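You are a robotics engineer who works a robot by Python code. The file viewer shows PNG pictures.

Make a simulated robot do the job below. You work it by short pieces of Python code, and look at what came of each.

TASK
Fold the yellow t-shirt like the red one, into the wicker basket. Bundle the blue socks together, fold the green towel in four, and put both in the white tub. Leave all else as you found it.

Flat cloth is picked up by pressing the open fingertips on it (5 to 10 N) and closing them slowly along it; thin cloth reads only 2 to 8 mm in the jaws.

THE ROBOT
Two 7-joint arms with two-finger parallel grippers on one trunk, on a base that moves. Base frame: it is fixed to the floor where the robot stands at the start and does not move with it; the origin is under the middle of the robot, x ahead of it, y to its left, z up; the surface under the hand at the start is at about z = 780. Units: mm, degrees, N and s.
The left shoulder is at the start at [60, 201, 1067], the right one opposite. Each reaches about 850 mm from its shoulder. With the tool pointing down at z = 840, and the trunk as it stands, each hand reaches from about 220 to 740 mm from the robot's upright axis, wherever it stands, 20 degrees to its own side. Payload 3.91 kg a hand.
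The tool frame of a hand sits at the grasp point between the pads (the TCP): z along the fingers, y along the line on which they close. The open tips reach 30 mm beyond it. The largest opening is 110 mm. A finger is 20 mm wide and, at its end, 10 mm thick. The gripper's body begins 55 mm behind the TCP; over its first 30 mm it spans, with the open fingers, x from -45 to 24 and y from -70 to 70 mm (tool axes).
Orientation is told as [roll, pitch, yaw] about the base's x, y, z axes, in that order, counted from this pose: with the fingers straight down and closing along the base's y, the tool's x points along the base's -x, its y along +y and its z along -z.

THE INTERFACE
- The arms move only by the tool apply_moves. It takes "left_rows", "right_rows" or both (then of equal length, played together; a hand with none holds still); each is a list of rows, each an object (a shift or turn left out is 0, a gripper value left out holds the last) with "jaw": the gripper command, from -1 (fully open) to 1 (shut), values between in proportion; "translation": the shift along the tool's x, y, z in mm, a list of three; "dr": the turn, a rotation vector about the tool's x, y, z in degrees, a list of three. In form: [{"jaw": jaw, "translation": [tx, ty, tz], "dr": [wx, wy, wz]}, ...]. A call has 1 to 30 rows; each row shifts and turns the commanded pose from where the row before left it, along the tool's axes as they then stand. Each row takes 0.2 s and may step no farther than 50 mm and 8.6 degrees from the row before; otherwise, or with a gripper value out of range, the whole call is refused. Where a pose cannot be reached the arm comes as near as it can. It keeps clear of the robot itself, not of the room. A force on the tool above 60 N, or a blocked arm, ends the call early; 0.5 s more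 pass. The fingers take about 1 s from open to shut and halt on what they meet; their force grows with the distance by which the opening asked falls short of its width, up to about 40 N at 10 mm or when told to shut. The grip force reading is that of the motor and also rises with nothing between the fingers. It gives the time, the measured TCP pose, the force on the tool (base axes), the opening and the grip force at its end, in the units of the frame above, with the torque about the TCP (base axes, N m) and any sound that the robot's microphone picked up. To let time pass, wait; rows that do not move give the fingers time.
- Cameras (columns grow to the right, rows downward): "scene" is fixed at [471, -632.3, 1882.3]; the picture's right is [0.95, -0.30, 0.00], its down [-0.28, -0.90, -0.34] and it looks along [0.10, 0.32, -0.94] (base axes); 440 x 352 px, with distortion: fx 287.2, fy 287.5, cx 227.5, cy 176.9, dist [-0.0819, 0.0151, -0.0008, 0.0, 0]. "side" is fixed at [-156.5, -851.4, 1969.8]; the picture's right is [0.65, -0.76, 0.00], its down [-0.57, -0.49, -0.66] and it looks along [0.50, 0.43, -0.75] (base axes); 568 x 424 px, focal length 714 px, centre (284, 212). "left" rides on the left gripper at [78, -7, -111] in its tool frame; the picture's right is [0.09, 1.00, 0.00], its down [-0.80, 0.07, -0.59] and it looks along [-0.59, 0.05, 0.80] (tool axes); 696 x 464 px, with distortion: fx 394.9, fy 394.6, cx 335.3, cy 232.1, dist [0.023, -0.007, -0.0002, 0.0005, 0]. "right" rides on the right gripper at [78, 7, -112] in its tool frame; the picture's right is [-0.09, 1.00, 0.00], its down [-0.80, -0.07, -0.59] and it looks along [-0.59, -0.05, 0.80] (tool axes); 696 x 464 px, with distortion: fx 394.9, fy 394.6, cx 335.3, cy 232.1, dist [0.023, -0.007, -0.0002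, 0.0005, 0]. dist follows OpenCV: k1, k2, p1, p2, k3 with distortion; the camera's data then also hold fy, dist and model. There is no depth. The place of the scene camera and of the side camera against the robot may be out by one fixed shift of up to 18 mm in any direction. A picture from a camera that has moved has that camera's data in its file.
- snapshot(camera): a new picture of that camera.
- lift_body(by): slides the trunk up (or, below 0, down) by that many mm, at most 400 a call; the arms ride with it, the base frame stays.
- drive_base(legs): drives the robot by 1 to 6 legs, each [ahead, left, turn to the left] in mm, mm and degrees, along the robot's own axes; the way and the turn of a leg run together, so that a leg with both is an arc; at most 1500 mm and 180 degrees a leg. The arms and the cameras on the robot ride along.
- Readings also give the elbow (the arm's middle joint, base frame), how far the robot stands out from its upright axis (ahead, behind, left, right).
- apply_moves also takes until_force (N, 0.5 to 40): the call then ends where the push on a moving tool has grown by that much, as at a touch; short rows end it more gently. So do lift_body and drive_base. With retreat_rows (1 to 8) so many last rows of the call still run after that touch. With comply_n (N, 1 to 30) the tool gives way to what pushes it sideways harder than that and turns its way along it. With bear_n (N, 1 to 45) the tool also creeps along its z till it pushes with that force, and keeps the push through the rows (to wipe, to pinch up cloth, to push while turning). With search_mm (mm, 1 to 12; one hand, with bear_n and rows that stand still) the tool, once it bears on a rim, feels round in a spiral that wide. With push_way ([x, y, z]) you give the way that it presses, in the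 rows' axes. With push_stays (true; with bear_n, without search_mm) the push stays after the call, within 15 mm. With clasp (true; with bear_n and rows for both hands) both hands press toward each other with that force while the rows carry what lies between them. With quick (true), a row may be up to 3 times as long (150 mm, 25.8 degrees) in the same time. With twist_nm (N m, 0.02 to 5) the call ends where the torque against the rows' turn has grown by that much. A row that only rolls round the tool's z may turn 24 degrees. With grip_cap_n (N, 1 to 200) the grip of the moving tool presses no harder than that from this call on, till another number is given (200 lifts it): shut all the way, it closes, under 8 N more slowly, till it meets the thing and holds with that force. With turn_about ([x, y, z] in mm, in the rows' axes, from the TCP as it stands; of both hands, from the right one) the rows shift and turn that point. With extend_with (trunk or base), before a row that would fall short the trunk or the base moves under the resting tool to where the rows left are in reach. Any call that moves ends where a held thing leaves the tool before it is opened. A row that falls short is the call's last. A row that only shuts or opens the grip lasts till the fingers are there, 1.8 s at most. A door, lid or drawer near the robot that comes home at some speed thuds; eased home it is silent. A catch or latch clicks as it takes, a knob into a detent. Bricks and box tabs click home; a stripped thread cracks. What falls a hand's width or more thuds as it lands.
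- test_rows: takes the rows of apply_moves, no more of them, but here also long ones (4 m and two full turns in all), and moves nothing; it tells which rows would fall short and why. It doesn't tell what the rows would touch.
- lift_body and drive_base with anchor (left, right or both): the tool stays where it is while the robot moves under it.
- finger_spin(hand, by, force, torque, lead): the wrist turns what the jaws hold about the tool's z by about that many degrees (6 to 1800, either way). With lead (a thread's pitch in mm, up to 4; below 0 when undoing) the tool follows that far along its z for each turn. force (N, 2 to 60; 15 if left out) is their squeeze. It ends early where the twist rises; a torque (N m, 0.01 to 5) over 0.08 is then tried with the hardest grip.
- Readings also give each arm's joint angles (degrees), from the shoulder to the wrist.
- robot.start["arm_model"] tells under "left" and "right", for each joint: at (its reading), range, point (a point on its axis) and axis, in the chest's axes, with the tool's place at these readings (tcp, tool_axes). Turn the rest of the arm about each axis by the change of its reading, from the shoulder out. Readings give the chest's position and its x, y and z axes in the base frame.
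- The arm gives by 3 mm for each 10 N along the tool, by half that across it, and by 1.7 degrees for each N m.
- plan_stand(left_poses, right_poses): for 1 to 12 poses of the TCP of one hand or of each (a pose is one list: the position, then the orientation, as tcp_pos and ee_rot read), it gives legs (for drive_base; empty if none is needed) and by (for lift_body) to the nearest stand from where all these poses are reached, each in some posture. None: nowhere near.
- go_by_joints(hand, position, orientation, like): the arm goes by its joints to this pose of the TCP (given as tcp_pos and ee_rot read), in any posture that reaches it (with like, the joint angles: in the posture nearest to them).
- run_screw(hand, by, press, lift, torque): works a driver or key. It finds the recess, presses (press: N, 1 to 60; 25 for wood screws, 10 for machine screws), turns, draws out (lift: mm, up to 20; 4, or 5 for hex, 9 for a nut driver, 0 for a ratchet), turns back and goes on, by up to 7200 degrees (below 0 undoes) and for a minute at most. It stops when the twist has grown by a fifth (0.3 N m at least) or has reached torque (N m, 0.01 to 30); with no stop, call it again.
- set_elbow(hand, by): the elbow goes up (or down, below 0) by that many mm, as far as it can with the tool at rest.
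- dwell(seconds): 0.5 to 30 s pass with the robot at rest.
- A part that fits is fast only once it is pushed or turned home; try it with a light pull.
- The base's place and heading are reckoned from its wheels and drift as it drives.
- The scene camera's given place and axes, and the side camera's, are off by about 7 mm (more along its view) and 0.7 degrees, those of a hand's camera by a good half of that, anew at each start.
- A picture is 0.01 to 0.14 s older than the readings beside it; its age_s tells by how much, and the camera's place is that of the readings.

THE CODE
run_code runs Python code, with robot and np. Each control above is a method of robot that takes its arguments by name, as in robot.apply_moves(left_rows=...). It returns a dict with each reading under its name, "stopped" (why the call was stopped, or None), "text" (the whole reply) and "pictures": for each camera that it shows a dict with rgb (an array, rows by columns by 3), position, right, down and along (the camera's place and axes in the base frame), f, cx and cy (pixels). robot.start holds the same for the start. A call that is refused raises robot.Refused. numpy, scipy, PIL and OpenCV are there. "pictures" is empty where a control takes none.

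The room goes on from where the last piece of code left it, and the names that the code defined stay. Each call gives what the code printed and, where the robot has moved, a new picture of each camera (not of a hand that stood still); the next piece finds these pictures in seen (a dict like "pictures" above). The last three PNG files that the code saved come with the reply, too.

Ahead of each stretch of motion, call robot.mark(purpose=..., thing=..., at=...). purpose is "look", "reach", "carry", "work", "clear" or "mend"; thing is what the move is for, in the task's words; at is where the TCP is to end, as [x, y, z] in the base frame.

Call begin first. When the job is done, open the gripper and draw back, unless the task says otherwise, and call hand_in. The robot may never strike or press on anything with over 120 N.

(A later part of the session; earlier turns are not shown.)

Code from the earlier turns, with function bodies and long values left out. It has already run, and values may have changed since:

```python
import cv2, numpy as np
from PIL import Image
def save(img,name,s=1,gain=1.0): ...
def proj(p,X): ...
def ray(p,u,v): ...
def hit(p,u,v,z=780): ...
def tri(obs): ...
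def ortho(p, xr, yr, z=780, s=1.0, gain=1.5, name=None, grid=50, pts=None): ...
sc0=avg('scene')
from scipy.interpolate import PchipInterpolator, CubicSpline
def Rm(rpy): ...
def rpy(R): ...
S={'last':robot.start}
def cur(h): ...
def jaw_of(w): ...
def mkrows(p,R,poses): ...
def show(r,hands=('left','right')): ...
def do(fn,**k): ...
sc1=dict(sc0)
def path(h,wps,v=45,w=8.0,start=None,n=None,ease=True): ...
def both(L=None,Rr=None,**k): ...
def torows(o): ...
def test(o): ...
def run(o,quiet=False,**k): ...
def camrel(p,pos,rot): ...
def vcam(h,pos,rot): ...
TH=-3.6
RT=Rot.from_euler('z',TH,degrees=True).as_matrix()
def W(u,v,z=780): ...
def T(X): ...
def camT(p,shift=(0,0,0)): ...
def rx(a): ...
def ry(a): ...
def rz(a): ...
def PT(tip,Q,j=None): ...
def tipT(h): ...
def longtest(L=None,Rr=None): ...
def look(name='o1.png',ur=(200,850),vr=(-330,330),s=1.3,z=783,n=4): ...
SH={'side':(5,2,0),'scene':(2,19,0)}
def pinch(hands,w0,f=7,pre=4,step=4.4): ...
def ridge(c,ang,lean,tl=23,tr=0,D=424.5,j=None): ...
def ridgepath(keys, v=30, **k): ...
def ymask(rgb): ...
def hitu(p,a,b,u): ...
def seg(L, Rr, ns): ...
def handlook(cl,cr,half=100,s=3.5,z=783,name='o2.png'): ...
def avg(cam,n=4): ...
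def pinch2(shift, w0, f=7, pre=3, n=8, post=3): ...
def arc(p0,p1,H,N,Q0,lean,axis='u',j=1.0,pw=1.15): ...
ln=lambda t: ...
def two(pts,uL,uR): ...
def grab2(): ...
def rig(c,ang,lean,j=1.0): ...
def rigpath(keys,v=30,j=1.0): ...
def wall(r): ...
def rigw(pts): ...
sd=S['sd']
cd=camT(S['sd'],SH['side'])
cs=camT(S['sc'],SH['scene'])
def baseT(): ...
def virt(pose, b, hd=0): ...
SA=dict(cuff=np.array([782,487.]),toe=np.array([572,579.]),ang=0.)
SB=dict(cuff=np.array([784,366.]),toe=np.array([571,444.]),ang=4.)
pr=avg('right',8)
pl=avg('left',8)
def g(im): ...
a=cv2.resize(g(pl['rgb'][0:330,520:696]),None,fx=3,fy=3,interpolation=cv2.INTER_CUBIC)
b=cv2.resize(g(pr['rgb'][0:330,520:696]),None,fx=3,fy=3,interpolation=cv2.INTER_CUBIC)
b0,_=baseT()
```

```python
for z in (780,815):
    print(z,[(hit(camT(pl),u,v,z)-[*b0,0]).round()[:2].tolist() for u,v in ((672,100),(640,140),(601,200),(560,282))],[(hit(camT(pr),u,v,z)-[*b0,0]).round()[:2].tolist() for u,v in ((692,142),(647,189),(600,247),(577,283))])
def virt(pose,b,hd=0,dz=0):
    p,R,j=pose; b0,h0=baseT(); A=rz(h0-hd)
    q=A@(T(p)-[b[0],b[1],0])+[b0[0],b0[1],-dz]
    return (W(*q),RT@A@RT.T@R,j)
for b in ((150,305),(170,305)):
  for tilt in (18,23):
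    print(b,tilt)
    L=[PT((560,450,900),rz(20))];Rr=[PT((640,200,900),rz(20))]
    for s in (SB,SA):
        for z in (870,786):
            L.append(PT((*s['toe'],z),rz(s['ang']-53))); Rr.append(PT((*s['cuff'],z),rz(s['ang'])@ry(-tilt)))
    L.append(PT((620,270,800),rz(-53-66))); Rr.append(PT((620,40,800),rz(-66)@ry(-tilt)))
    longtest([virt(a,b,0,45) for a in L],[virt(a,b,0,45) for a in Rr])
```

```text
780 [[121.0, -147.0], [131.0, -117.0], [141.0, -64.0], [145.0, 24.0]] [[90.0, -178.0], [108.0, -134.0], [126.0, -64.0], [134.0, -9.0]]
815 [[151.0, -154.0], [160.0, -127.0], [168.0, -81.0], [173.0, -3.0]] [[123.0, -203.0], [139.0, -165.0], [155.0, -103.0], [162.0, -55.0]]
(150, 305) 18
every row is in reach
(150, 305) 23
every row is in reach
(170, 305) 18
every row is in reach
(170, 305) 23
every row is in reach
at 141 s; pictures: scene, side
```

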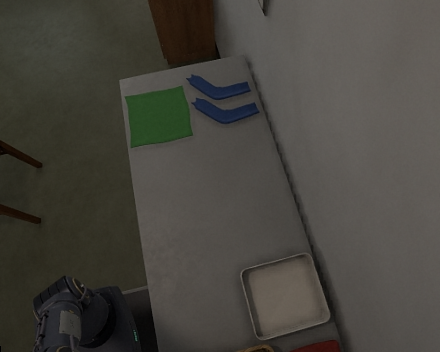

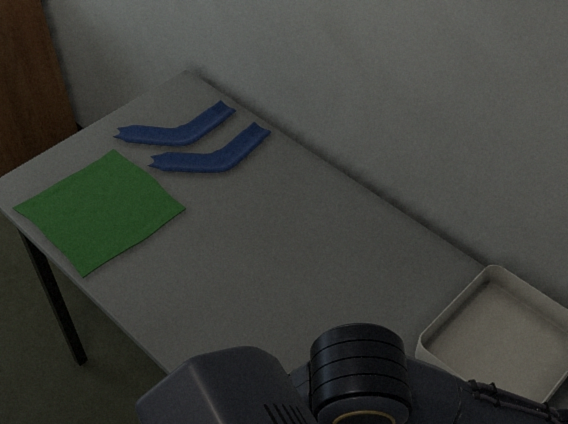

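```python
robot.mark(purpose='reach',thing='blue socks',at=W(784,366,815).round().tolist())
r=do('lift_body',by=45); print(r['stopped'],r['chest position'])
b0,h0=baseT(); d=rz(-h0)@np.array([150-b0[0],303-b0[1],0])
r=do('drive_base',legs=[[float(d[0]),float(d[1]),0]]); show(r); print(baseT(),tipT('left'),tipT('right'))
pr=camT(avg('right',3)); pl=camT(avg('left',3))
Image.fromarray(np.hstack([ortho(p,(330,860),(100,680),s=1.4,z=785,gain=g) for p,g in ((pl,1.5),(pr,1.8))])).save('o1.png')
```

```text
None [-46.8, -734.7, 1112.4]
t 146.7 stopped None base [156.8, 30.0, -3.8] chest z 1112.4
  left pos [521.2, -135.1, 1004.7] rot [0.7, 5.4, 84.0] F [-0.3, -0.1, 0.0] w 32.7 gf 0.1 elb [353.0, 76.0, 1388.0] q [-59.7, 51.6, -19.8, 89.6, 7.4, 52.0, 128.5]
  right pos [510.7, -284.5, 1004.8] rot [0.4, -6.0, 83.5] F [0.3, -0.3, -0.2] w 32.7 gf 0.1 elb [284.0, -274.0, 1425.0] q [-12.3, 15.6, -28.5, 115.8, -8.6, 47.1, -96.8]
(array([153.00916436, 313.62639497]), -0.19999999999999973) [526.57241384 168.92783286 974.83537004] [525.90792055  25.11091149 974.96507021]
at 147 s; pictures: scene, right, left, side, o1.png
```

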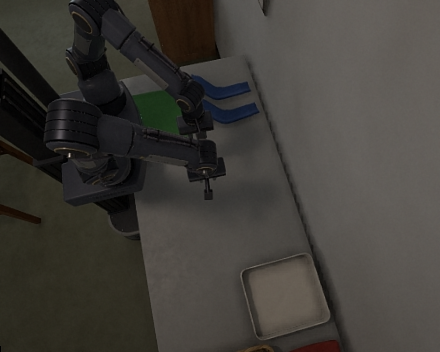

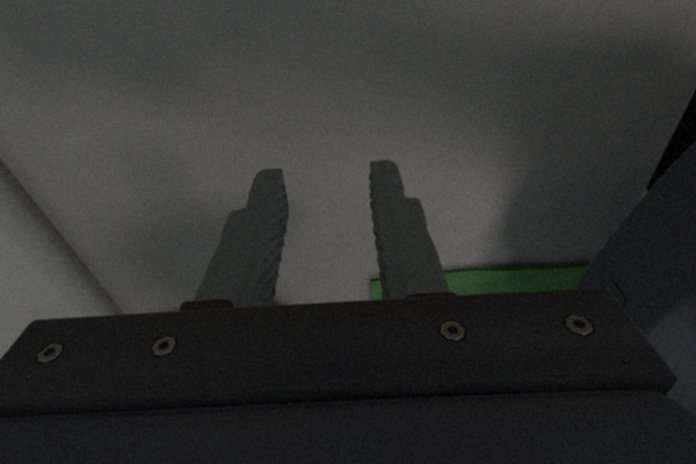

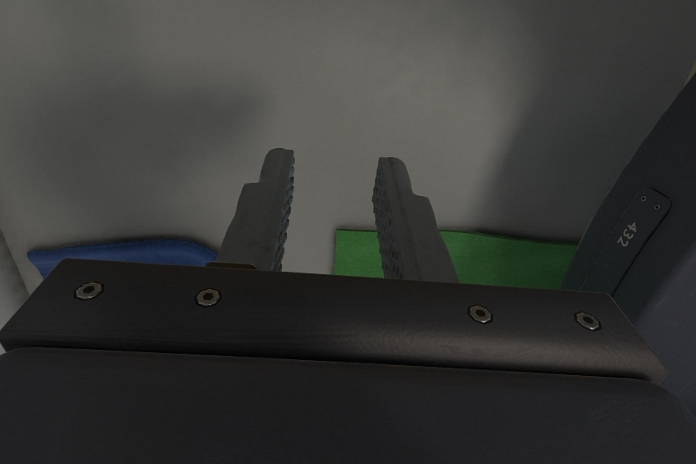

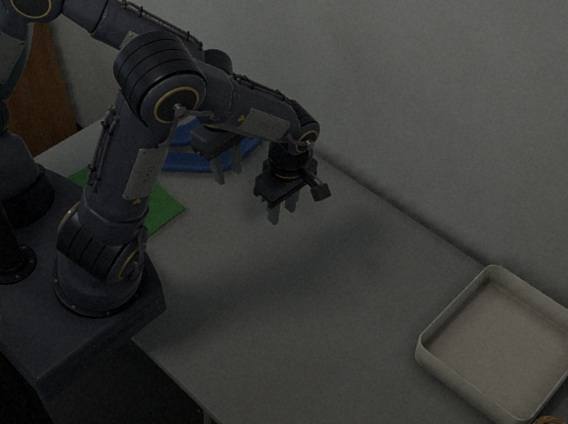

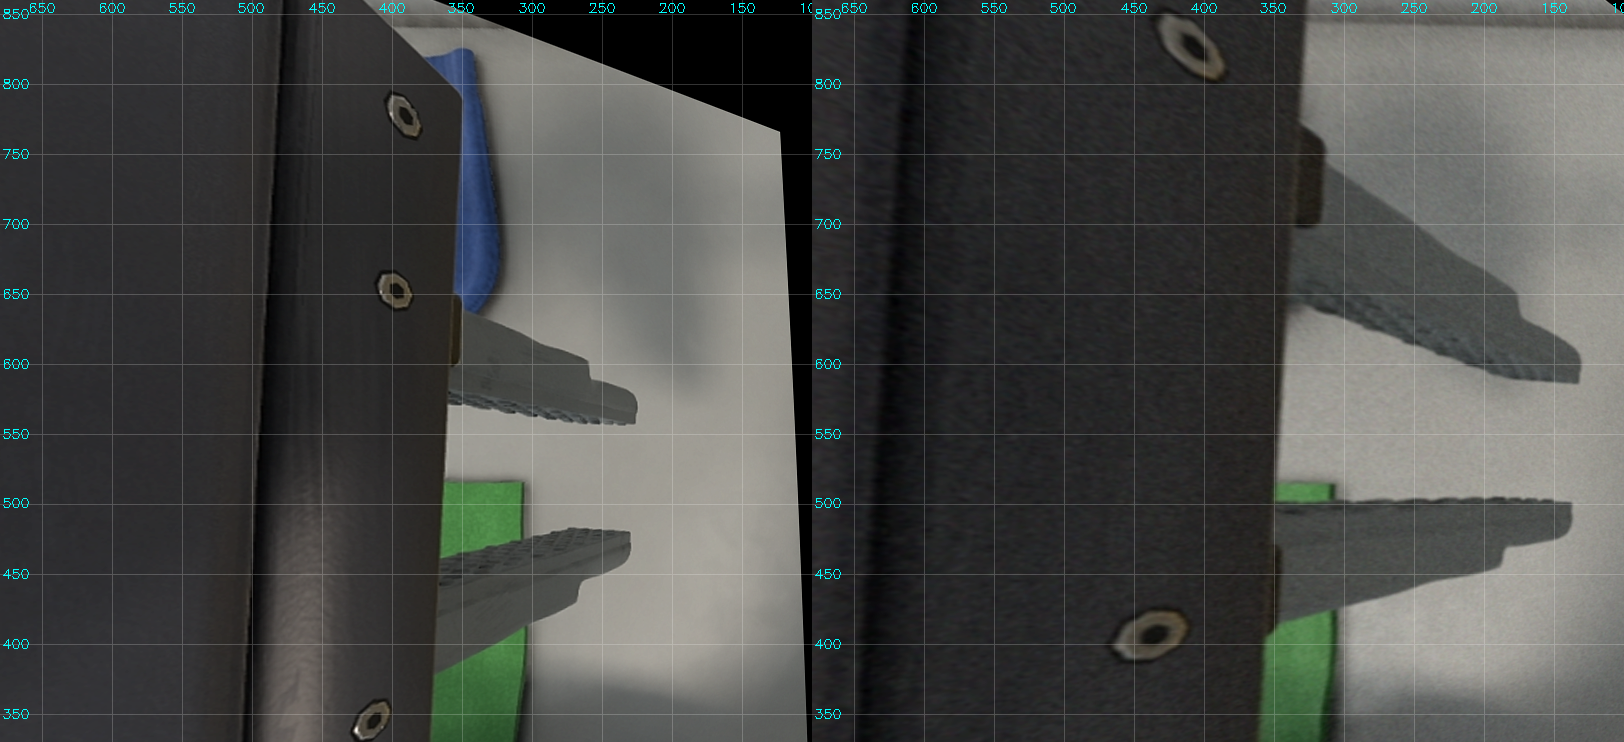

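```python
SH={'side':(5+9.4,2+5.4,0),'scene':(2+11,19+6,0)}
j=jaw_of(40)
QC=rz(4)@ry(-20); QT=rz(-49)
L=[PT((575,400,900),rz(-15),j),PT((579,450,822),QT,j)]
Rr=[PT((735,270,900),rz(25)@ry(-16),j),PT((790,372,822),QC,j)]
o=seg(L,Rr,[13,5]); t=test(o)
robot.mark(purpose='reach',thing='blue sock',at=PT((790,372,786),QC)[0].round().tolist())
if 'every row' in t['text']:
    r=run(o); handlook((590,450),(780,370),half=80,s=4.5,z=788); print(tipT('left'),tipT('right'))
```

```text
every row is in reach
t 150.9 stopped None base [156.7, 29.9, -3.8] chest z 1112.4
  left pos [590.7, 141.0, 851.4] rot [0.0, 0.0, -52.5] F [-0.2, 0.0, 0.1] w 38.8 gf 0.1 elb [486.0, 252.0, 1331.0] q [-7.8, 49.6, -2.0, 110.0, -40.9, 29.0, -4.7]
  right pos [785.4, 50.3, 850.0] rot [0.0, -20.0, 0.5] F [-0.1, -0.4, -0.2] w 38.8 gf 0.1 elb [461.0, 12.0, 1224.0] q [-43.0, 84.0, -40.9, 60.4, 25.2, 34.8, 11.2]
[579.08321415 451.65216825 821.4       ] [789.32846349 374.09006512 821.80922138]
at 151 s; pictures: scene, right, left, side, o2.png
```

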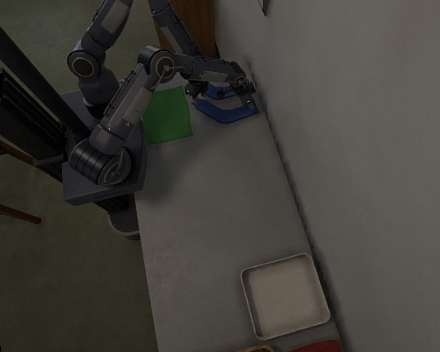

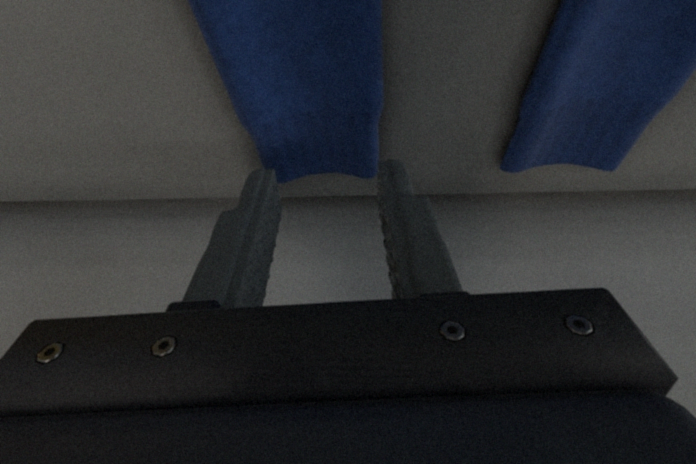

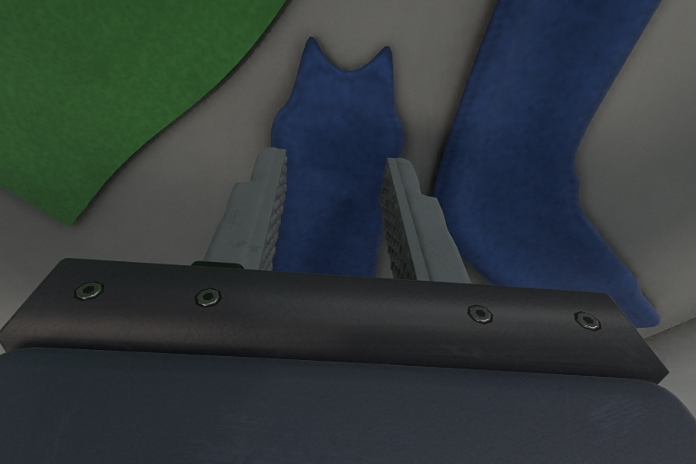

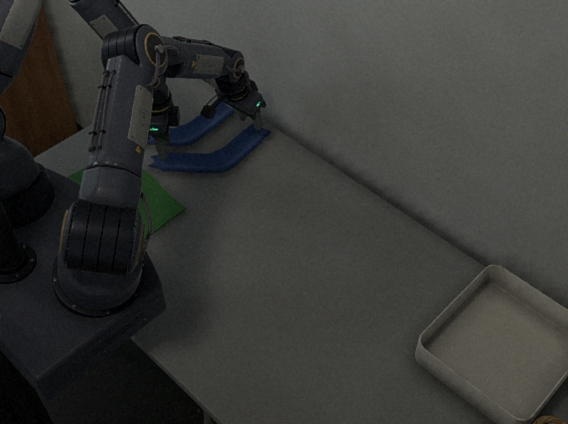

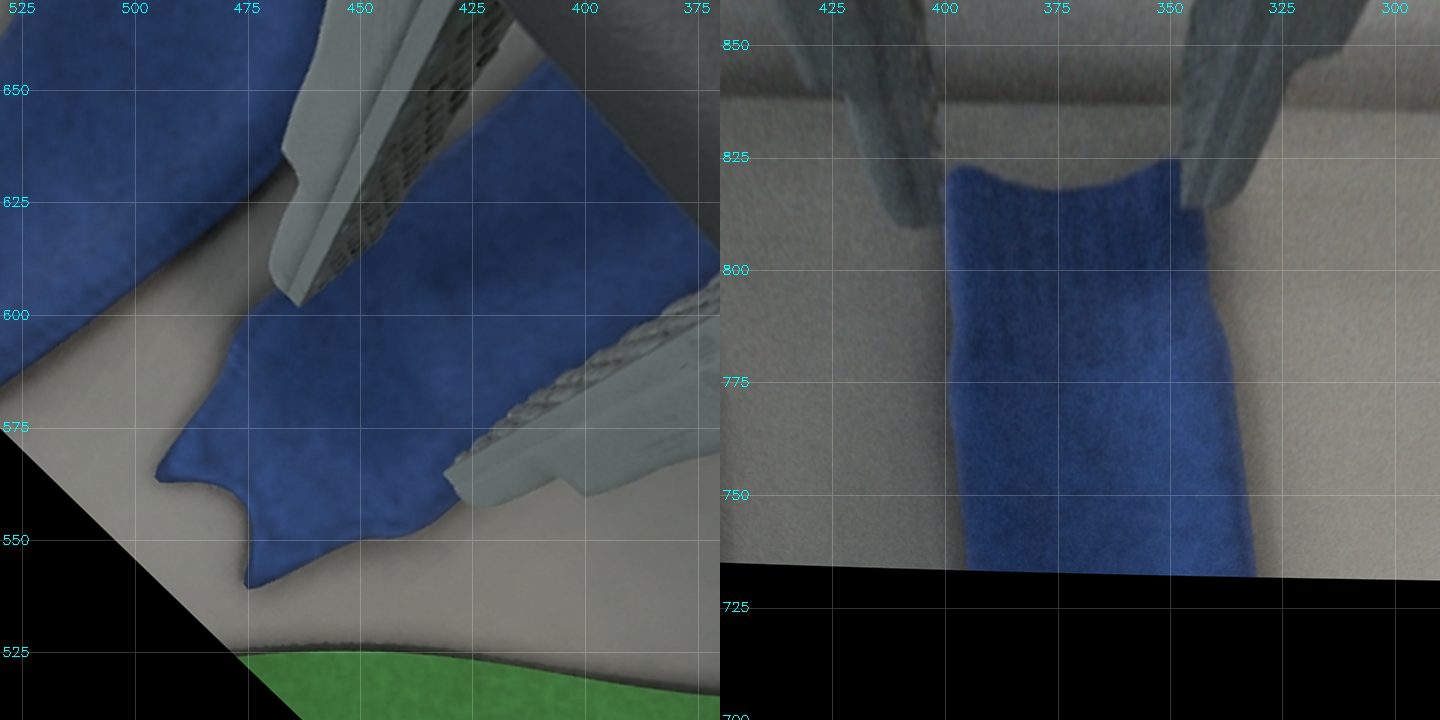

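```python
o=seg([PT((577,451,790),QT,j)],[PT((790,369.5,793),QC,j)],[4])
r=run(o)
r=pinch2({'left':(0.3,0,0),'right':(0.3,0,0)},39,f=6,pre=3,n=9)
```

```text
t 152.8 stopped None base [156.7, 29.9, -3.8] chest z 1112.4
  left pos [589.0, 139.2, 820.0] rot [0.0, 0.0, -52.4] F [-0.2, 0.3, -0.4] w 38.8 gf 0.1 elb [503.0, 237.0, 1310.0] q [-8.6, 54.7, -4.6, 109.0, -42.7, 24.4, -2.4]
  right pos [786.0, 43.8, 821.5] rot [-0.1, -19.9, 0.5] F [-0.3, -0.2, -0.4] w 38.8 gf 0.0 elb [469.0, 9.0, 1207.0] q [-41.1, 86.7, -39.9, 59.5, 25.3, 32.4, 10.9]
t 168.8 stopped None base [156.7, 29.9, -3.8] chest z 1112.4
  left pos [589.5, 139.2, 812.2] rot [-0.1, -0.2, -52.6] F [0.2, 0.5, 4.6] w 3.0 gf 40.1 elb [507.0, 235.0, 1304.0] q [-8.4, 56.0, -5.1, 108.4, -42.9, 23.2, -2.4]
  right pos [791.0, 44.4, 813.9] rot [0.0, -20.0, 0.5] F [0.0, 0.2, 6.8] w 3.4 gf 40.0 elb [474.0, 7.0, 1197.0] q [-40.0, 88.2, -39.8, 57.2, 24.8, 32.7, 11.5]
[array([578. , 449.7, 782.2]), array([795.3, 368.6, 785.7])]
at 169 s; pictures: scene, right, left, side
```

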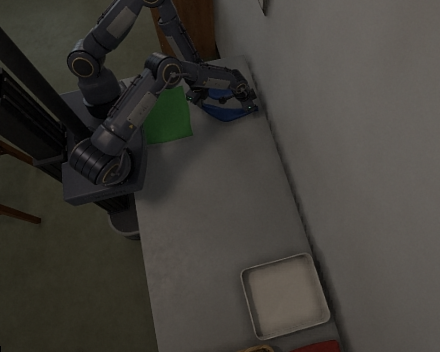

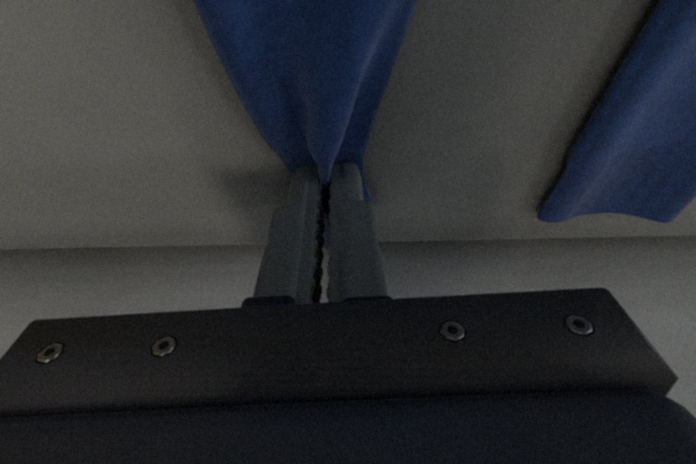

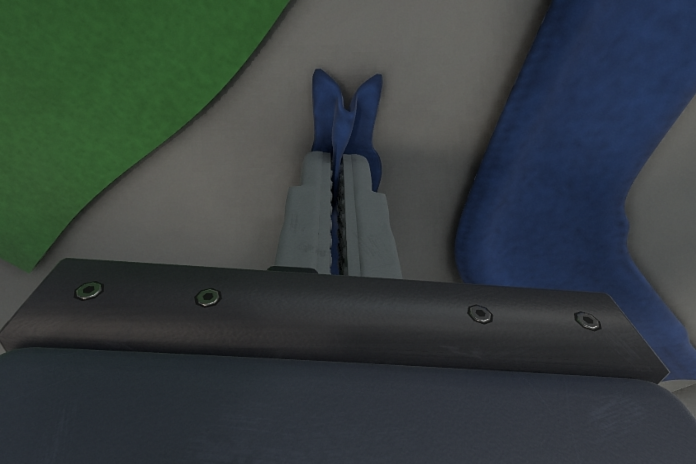

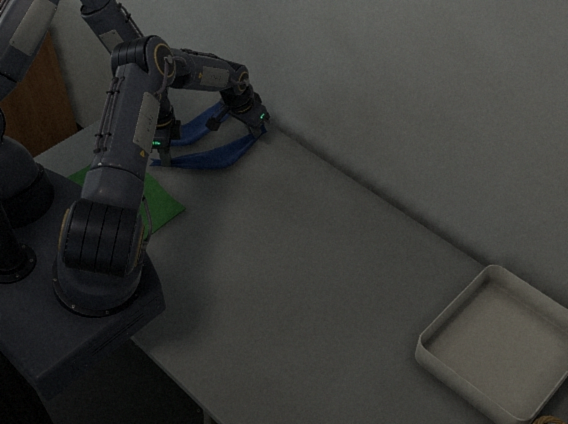

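```python
def rigid(G,c,ang,j=1.0,dz=(0,0)):
    c=np.array(c,float); B=rz(ang)
    return PT(c+B@G['dl']+[0,0,dz[0]],B@G['Ql'],j),PT(c+B@G['dr']+[0,0,dz[1]],B@G['Qr'],j)
def rigidpath(G,keys,v=30,j=1.0,wa=2.2):
    K=np.array(keys,float)
    d=np.linalg.norm(np.diff(K[:,:3],axis=0),axis=1)+np.abs(np.diff(K[:,3]))*wa
    s=np.r_[0,np.cumsum(d)]; f=PchipInterpolator(s,K)
    N=int(np.ceil(s[-1]/v)); tt=np.linspace(0,1,N+1)[1:]; tt=0.6*tt+0.4*tt*tt*(3-2*tt)
    ps=[rigid(G,f(t)[:3],f(t)[3],j) for t in tt*s[-1]]
    return {'left':[a[0] for a in ps],'right':[a[1] for a in ps]}
GB=grab2(); ch=GB['dr']-GB['dl']; aB=-90-np.degrees(np.arctan2(ch[1],ch[0])); print(GB['c'],aB,np.linalg.norm(ch))
o=rigidpath(GB,[(*GB['c'],0),(676,385,850,-3),(640,280,885,-30),(580,140,870,aB),(610,130,825,aB),(640,130,788,aB)],v=25)
print(len(o['left'])); t=test(o)
robot.mark(purpose='carry',thing='blue sock',at=o['right'][-1][0].round().tolist())
if 'every row' in t['text']:
    r=run(o); print(tipT('left'),tipT('right')); look(ur=(480,760),vr=(-60,320),s=2.2,z=786)
```

```text
[686.65783393 409.11016099 783.95472492] -69.52697495762754 231.93465246529087
24
every row is in reach
t 174.7 stopped None base [156.7, 29.9, -3.8] chest z 1112.2
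  left pos [637.6, -67.7, 814.2] rot [0.1, 0.0, -122.2] F [-0.3, 0.0, 0.3] w 3.0 gf 40.1 elb [537.0, 147.0, 1226.0] q [-16.8, 75.2, 16.5, 76.8, -48.9, 48.7, -56.5]
  right pos [618.4, -290.7, 815.2] rot [-0.1, -20.0, -69.1] F [-0.2, 0.3, 0.9] w 3.0 gf 40.0 elb [488.0, -85.0, 1268.1] q [-29.2, 71.2, -52.5, 102.8, 39.3, 15.4, 34.0]
[639.0410202  246.28380116 784.20004569] [638.04257316  13.1848754  787.00926431]
at 175 s; pictures: scene, right, left, side, o1.png
```

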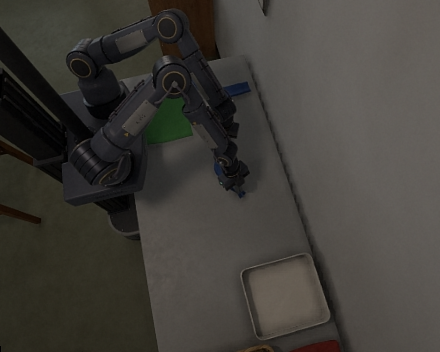

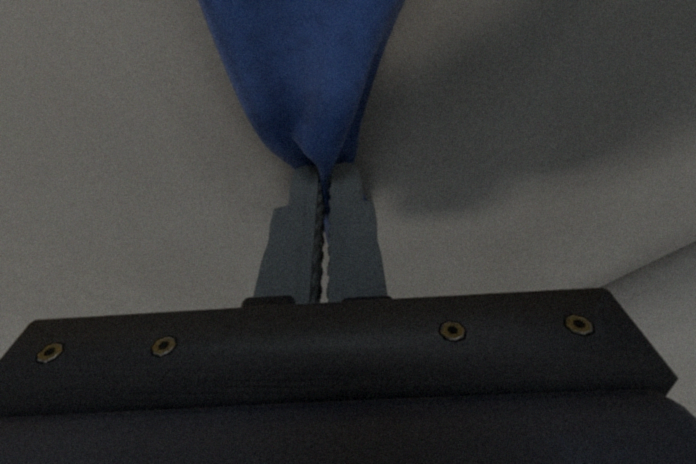

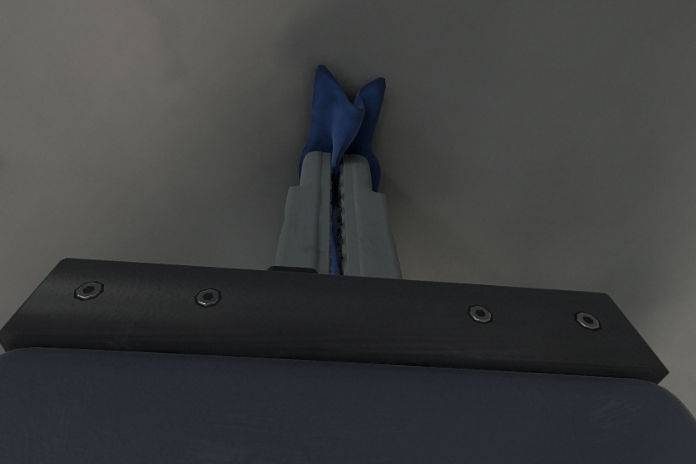

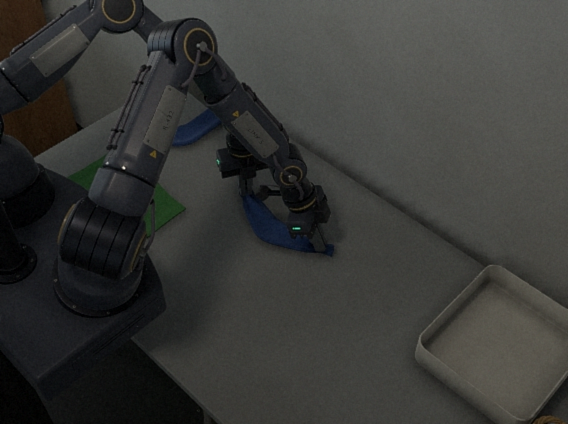

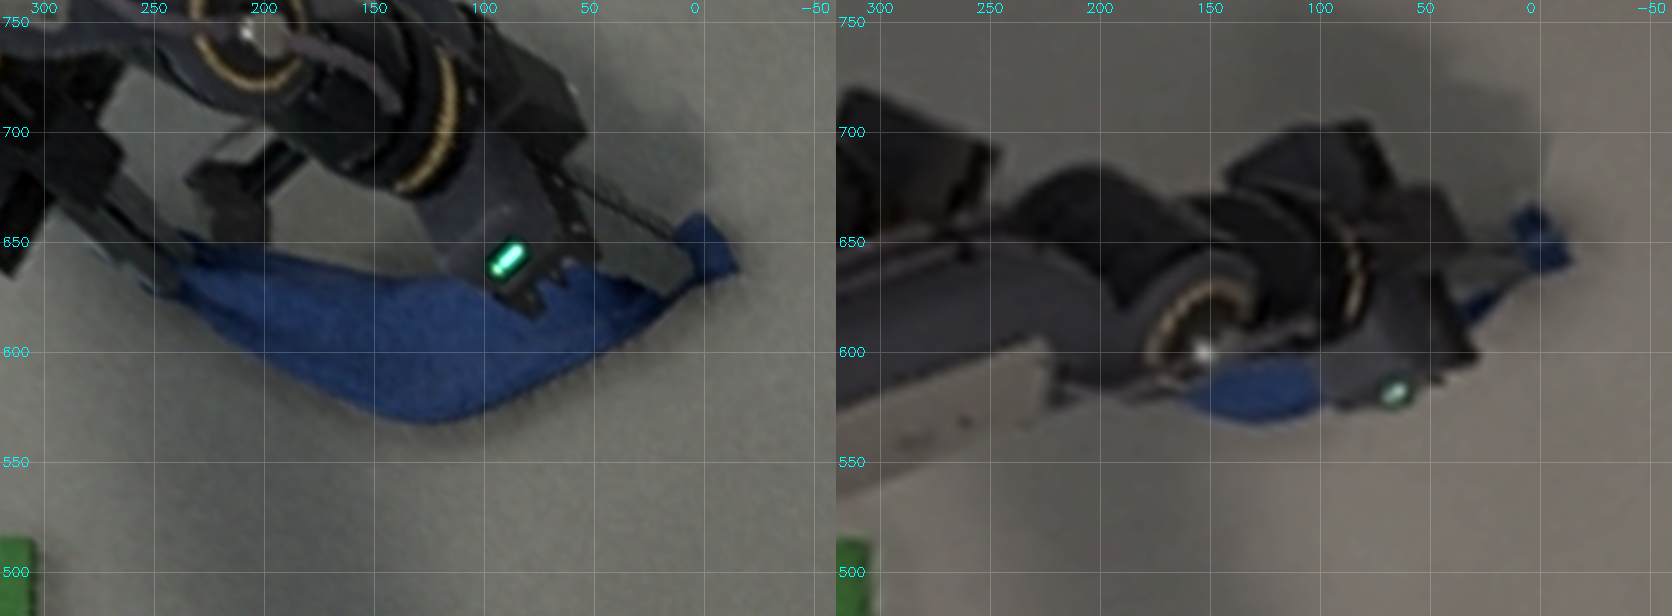

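```python
j=jaw_of(40)
cB=np.array([639,130,0.])
a=rigid(GB,cB+[0,0,784.3],aB,jaw_of(6)); b=rigid(GB,cB+[0,0,784.3],aB,jaw_of(42)); c=rigid(GB,cB+[0,0,785],aB,jaw_of(42)); d=rigid(GB,cB+[0,5,830],aB,j)
o=seg([a[0],b[0],c[0],d[0]],[a[1],b[1],c[1],d[1]],[1,4,1,2])
robot.mark(purpose='clear',thing='blue sock',at=d[1][0].round().tolist())
r=run(o)
QC=ry(-21); QT=rz(-53)
L=[PT((600,490,870),rz(-70),j),PT((578,586,822),QT,j)]
Rr=[PT((745,350,870),rz(-17)@ry(-21),j),PT((788,490,822),QC,j)]
o=seg(L,Rr,[9,5]); t=test(o)
robot.mark(purpose='reach',thing='second blue sock',at=PT((788,490,786),QC)[0].round().tolist())
if 'every row' in t['text']:
    r=run(o); handlook((590,585),(780,490),half=80,s=4.5,z=786); print(tipT('left'),tipT('right'))
    look(ur=(480,760),vr=(-60,320),s=2.2,z=786)
```

```text
t 182.7 stopped None base [156.7, 29.9, -3.8] chest z 1112.7
  left pos [638.7, -63.0, 857.9] rot [-0.6, -0.1, -122.2] F [-0.2, 0.2, -0.3] w 39.9 gf 0.1 elb [530.0, 161.0, 1253.0] q [-16.7, 70.0, 18.5, 78.4, -46.4, 53.3, -58.3]
  right pos [619.8, -283.8, 859.6] rot [-0.1, -20.0, -69.1] F [-0.5, -0.2, -0.2] w 39.9 gf 0.2 elb [465.0, -64.0, 1294.0] q [-35.5, 68.1, -58.5, 104.7, 39.3, 21.6, 33.9]
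every row is in reach
t 186.8 stopped None base [156.7, 29.9, -3.8] chest z 1112.9
  left pos [597.9, 274.9, 849.5] rot [-0.1, -0.5, -56.7] F [-0.3, 0.1, 0.0] w 39.9 gf 0.1 elb [461.0, 346.0, 1329.0] q [13.1, 42.6, -0.7, 110.1, -41.5, 28.5, -29.5]
  right pos [790.3, 167.0, 849.8] rot [0.1, -21.2, -3.5] F [-0.1, -0.4, -0.3] w 39.9 gf 0.0 elb [446.0, 55.0, 1155.0] q [-47.0, 97.6, -47.8, 34.4, 24.6, 50.2, 33.0]
[577.97667208 585.49924704 819.501188  ] [787.50540831 490.20514524 821.83032856]
at 187 s; pictures: scene, right, left, side, o2.png, o1.png
```

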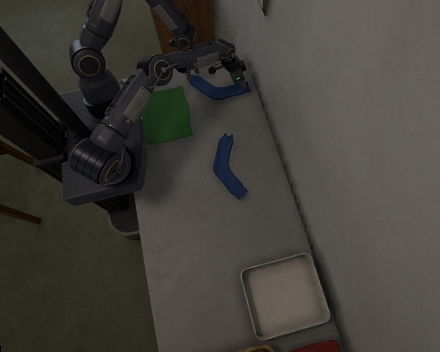

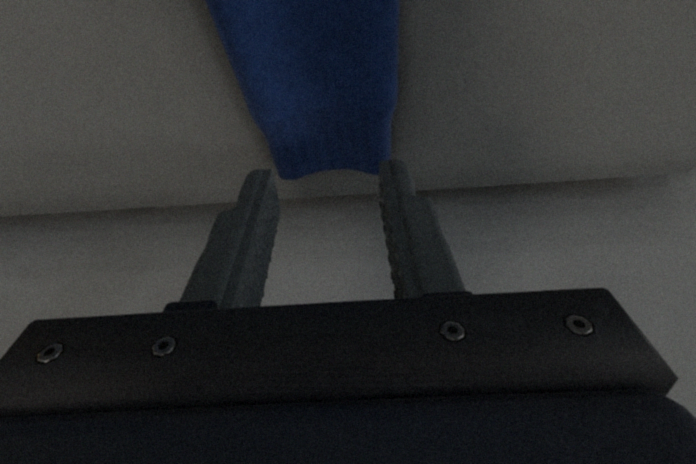

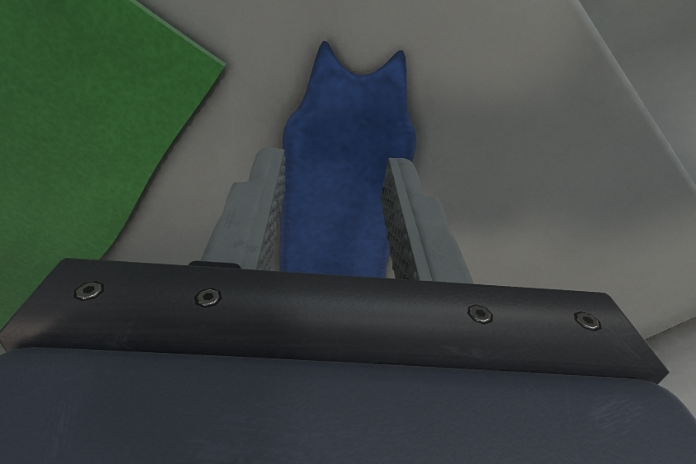

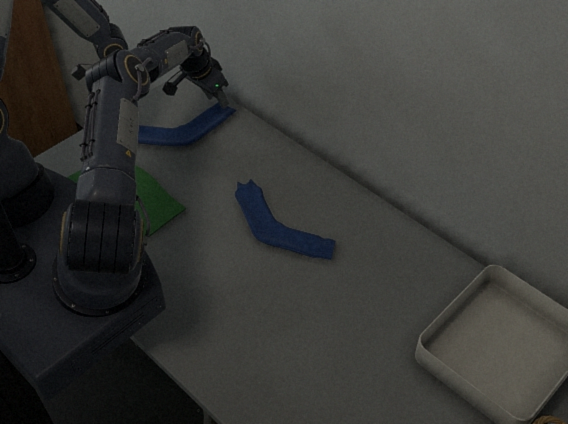

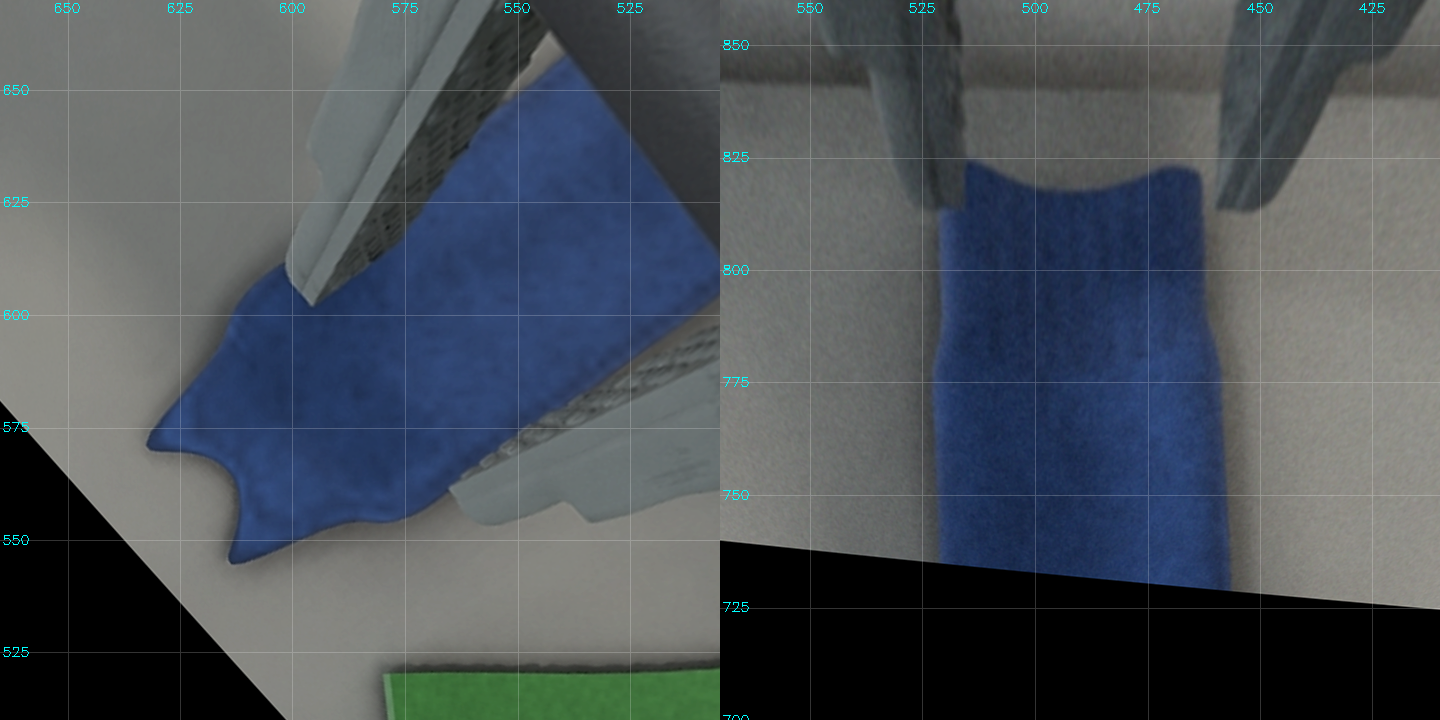

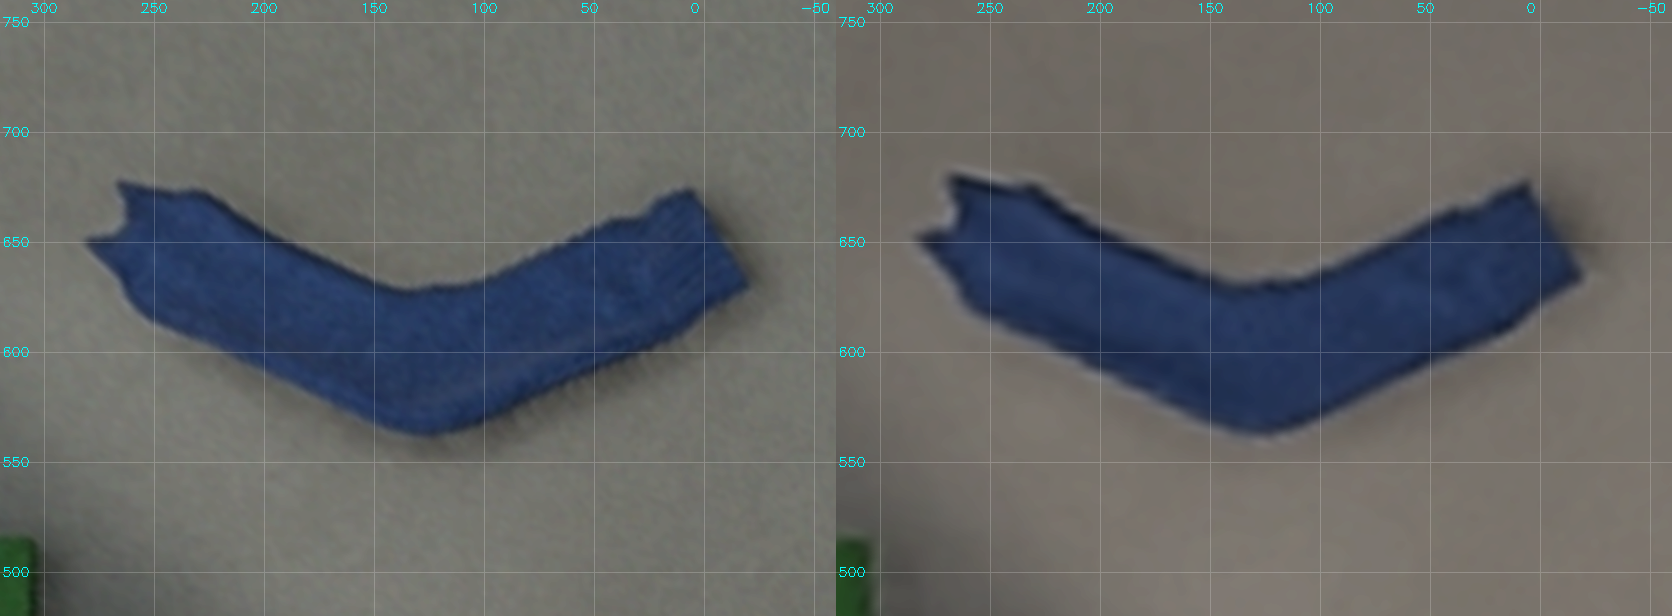

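```python
o=seg([PT((581.5,586,786),QT,j)],[PT((792,491,789),QC,j)],[5])
r=run(o)
r=pinch2({'left':(0.3,0,0),'right':(0.3,0,0)},40,f=6,pre=2,n=8)
if min(r['left_gripper_width'],r['right_gripper_width'])>1.5:
    GA=grab2(); ch=GA['dr']-GA['dl']; aA=-90-np.degrees(np.arctan2(ch[1],ch[0])); print(GA['c'],aA,np.linalg.norm(ch))
    o=rigidpath(GA,[(*GA['c'],0),(672,510,850,-3),(635,340,895,-32),(585,160,890,aA+3),(580,130,880,aA)],v=28)
    print(len(o['left'])); t=test(o)
    robot.mark(purpose='carry',thing='second blue sock',at=W(639,14,820).round().tolist())
    if 'every row' in t['text']:
        r=run(o); print(tipT('left'),tipT('right'))
        sd=avg('side',5); save(sd['rgb'][130:290,170:370],'c.png',6,2.3)
```

```text
t 188.2 stopped None base [156.7, 29.9, -3.8] chest z 1112.9
  left pos [601.1, 275.3, 815.9] rot [0.0, -0.2, -56.7] F [0.1, -0.1, -0.2] w 39.9 gf 0.2 elb [484.0, 338.0, 1306.0] q [12.4, 48.3, -3.5, 108.0, -43.6, 24.5, -27.4]
  right pos [794.8, 167.2, 817.0] rot [-0.1, -21.1, -3.4] F [-0.1, -0.4, -0.2] w 39.9 gf 0.0 elb [455.0, 49.0, 1125.0] q [-44.0, 102.2, -48.1, 28.5, 23.8, 50.3, 35.0]
t 202.8 stopped None base [156.7, 29.9, -3.8] chest z 1113.0
  left pos [601.5, 274.8, 812.0] rot [0.1, -0.2, -56.5] F [-0.4, -0.2, 7.6] w 3.4 gf 39.8 elb [487.0, 337.0, 1303.0] q [12.2, 49.1, -3.9, 107.6, -43.7, 24.0, -27.1]
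  right pos [797.7, 167.6, 814.1] rot [0.0, -21.3, -3.8] F [0.3, 0.4, 4.1] w 3.0 gf 39.9 elb [458.0, 45.0, 1117.0] q [-42.8, 103.3, -48.2, 25.8, 23.1, 51.2, 36.1]
[array([581.6, 585.8, 782. ]), array([794.9, 491.2, 786.1])]
[688.23372495 538.48681039 784.07474582] -66.07366649812676 233.42937010244924
23
every row is in reach
t 208.5 stopped None base [156.7, 29.9, -3.8] chest z 1113.0
  left pos [578.5, -63.8, 904.2] rot [-0.2, 0.0, -122.5] F [0.0, -0.2, -0.1] w 3.4 gf 39.2 elb [501.0, 168.0, 1305.0] q [-20.6, 60.5, 19.6, 91.7, -45.3, 51.5, -50.6]
  right pos [562.3, -286.8, 908.9] rot [-0.2, -21.2, -69.6] F [-0.5, -0.4, -0.6] w 3.0 gf 40.5 elb [419.0, -68.0, 1349.0] q [-43.0, 57.8, -62.7, 117.9, 31.6, 18.1, 36.4]
[579.67510822 246.54085904 874.20018277] [581.91792529  12.95973568 880.93045636]
at 209 s; pictures: scene, right, left, side, c.png
```

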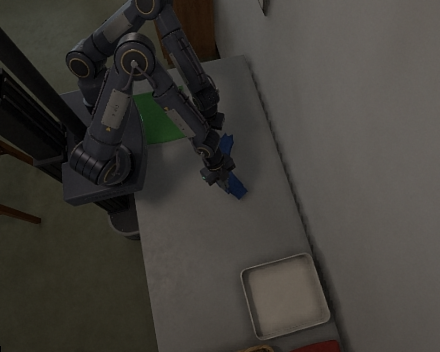

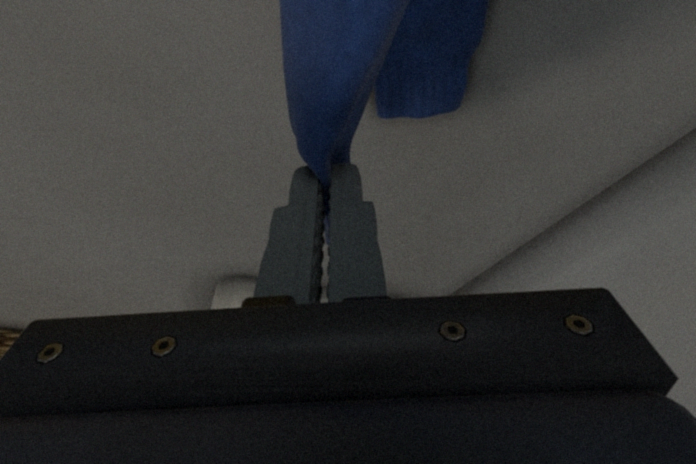

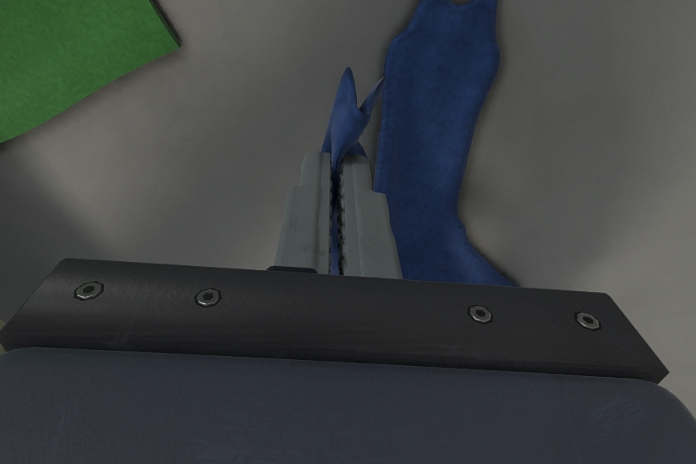

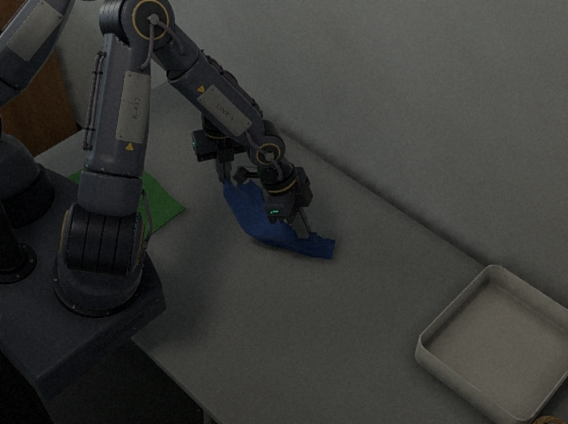

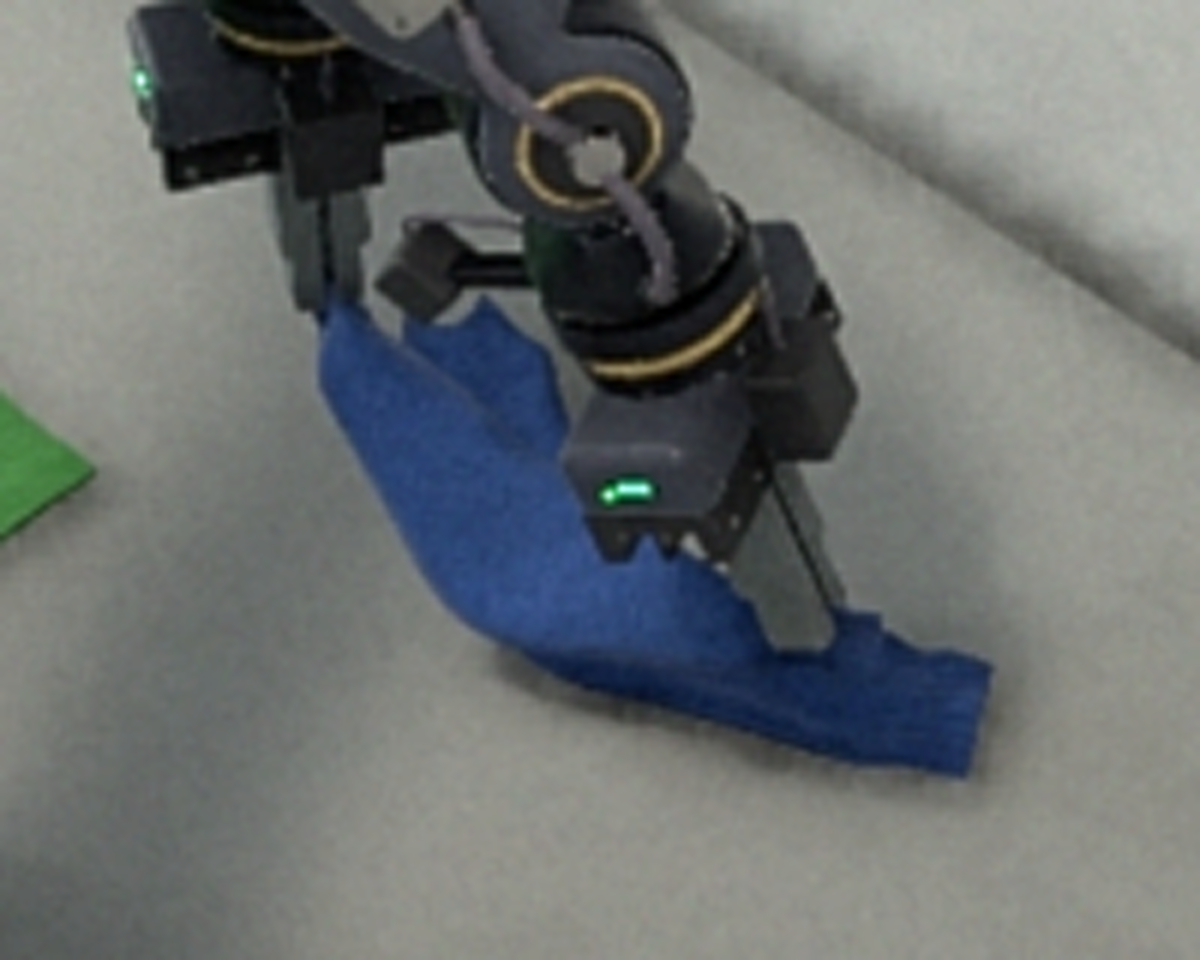

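```python
c=(tipT('left')+tipT('right'))/2
G2=grab2(); G2['dl'][2]=-1.8; G2['dr'][2]=1.8
o=rigidpath(G2,[(*c,0),(604,130,856,-0.5),(629,130,828,-0.5),(639,130,800,-0.5),(639,130,790.5,-0.5)],v=12)
t=test(o)
r=run(o); print(tipT('left'),tipT('right'))
look(ur=(480,760),vr=(-60,320),s=2.2,z=788)
```

```text
every row is in reach
t 211.3 stopped None base [156.7, 29.9, -3.8] chest z 1112.3
  left pos [638.5, -67.5, 818.5] rot [-0.3, -0.1, -122.9] F [-0.3, -0.2, 0.3] w 3.4 gf 39.7 elb [536.0, 147.0, 1228.0] q [-17.0, 74.8, 16.4, 76.6, -47.8, 49.4, -58.1]
  right pos [618.8, -290.6, 820.0] rot [-0.2, -21.2, -70.0] F [-0.1, 0.1, -0.1] w 3.0 gf 40.1 elb [485.0, -76.0, 1268.0] q [-30.7, 71.7, -53.6, 103.1, 38.0, 15.7, 37.1]
[639.71810776 246.59619308 788.50045692] [638.47544731  12.68500372 792.03045636]
at 211 s; pictures: scene, right, left, side, o1.png
```

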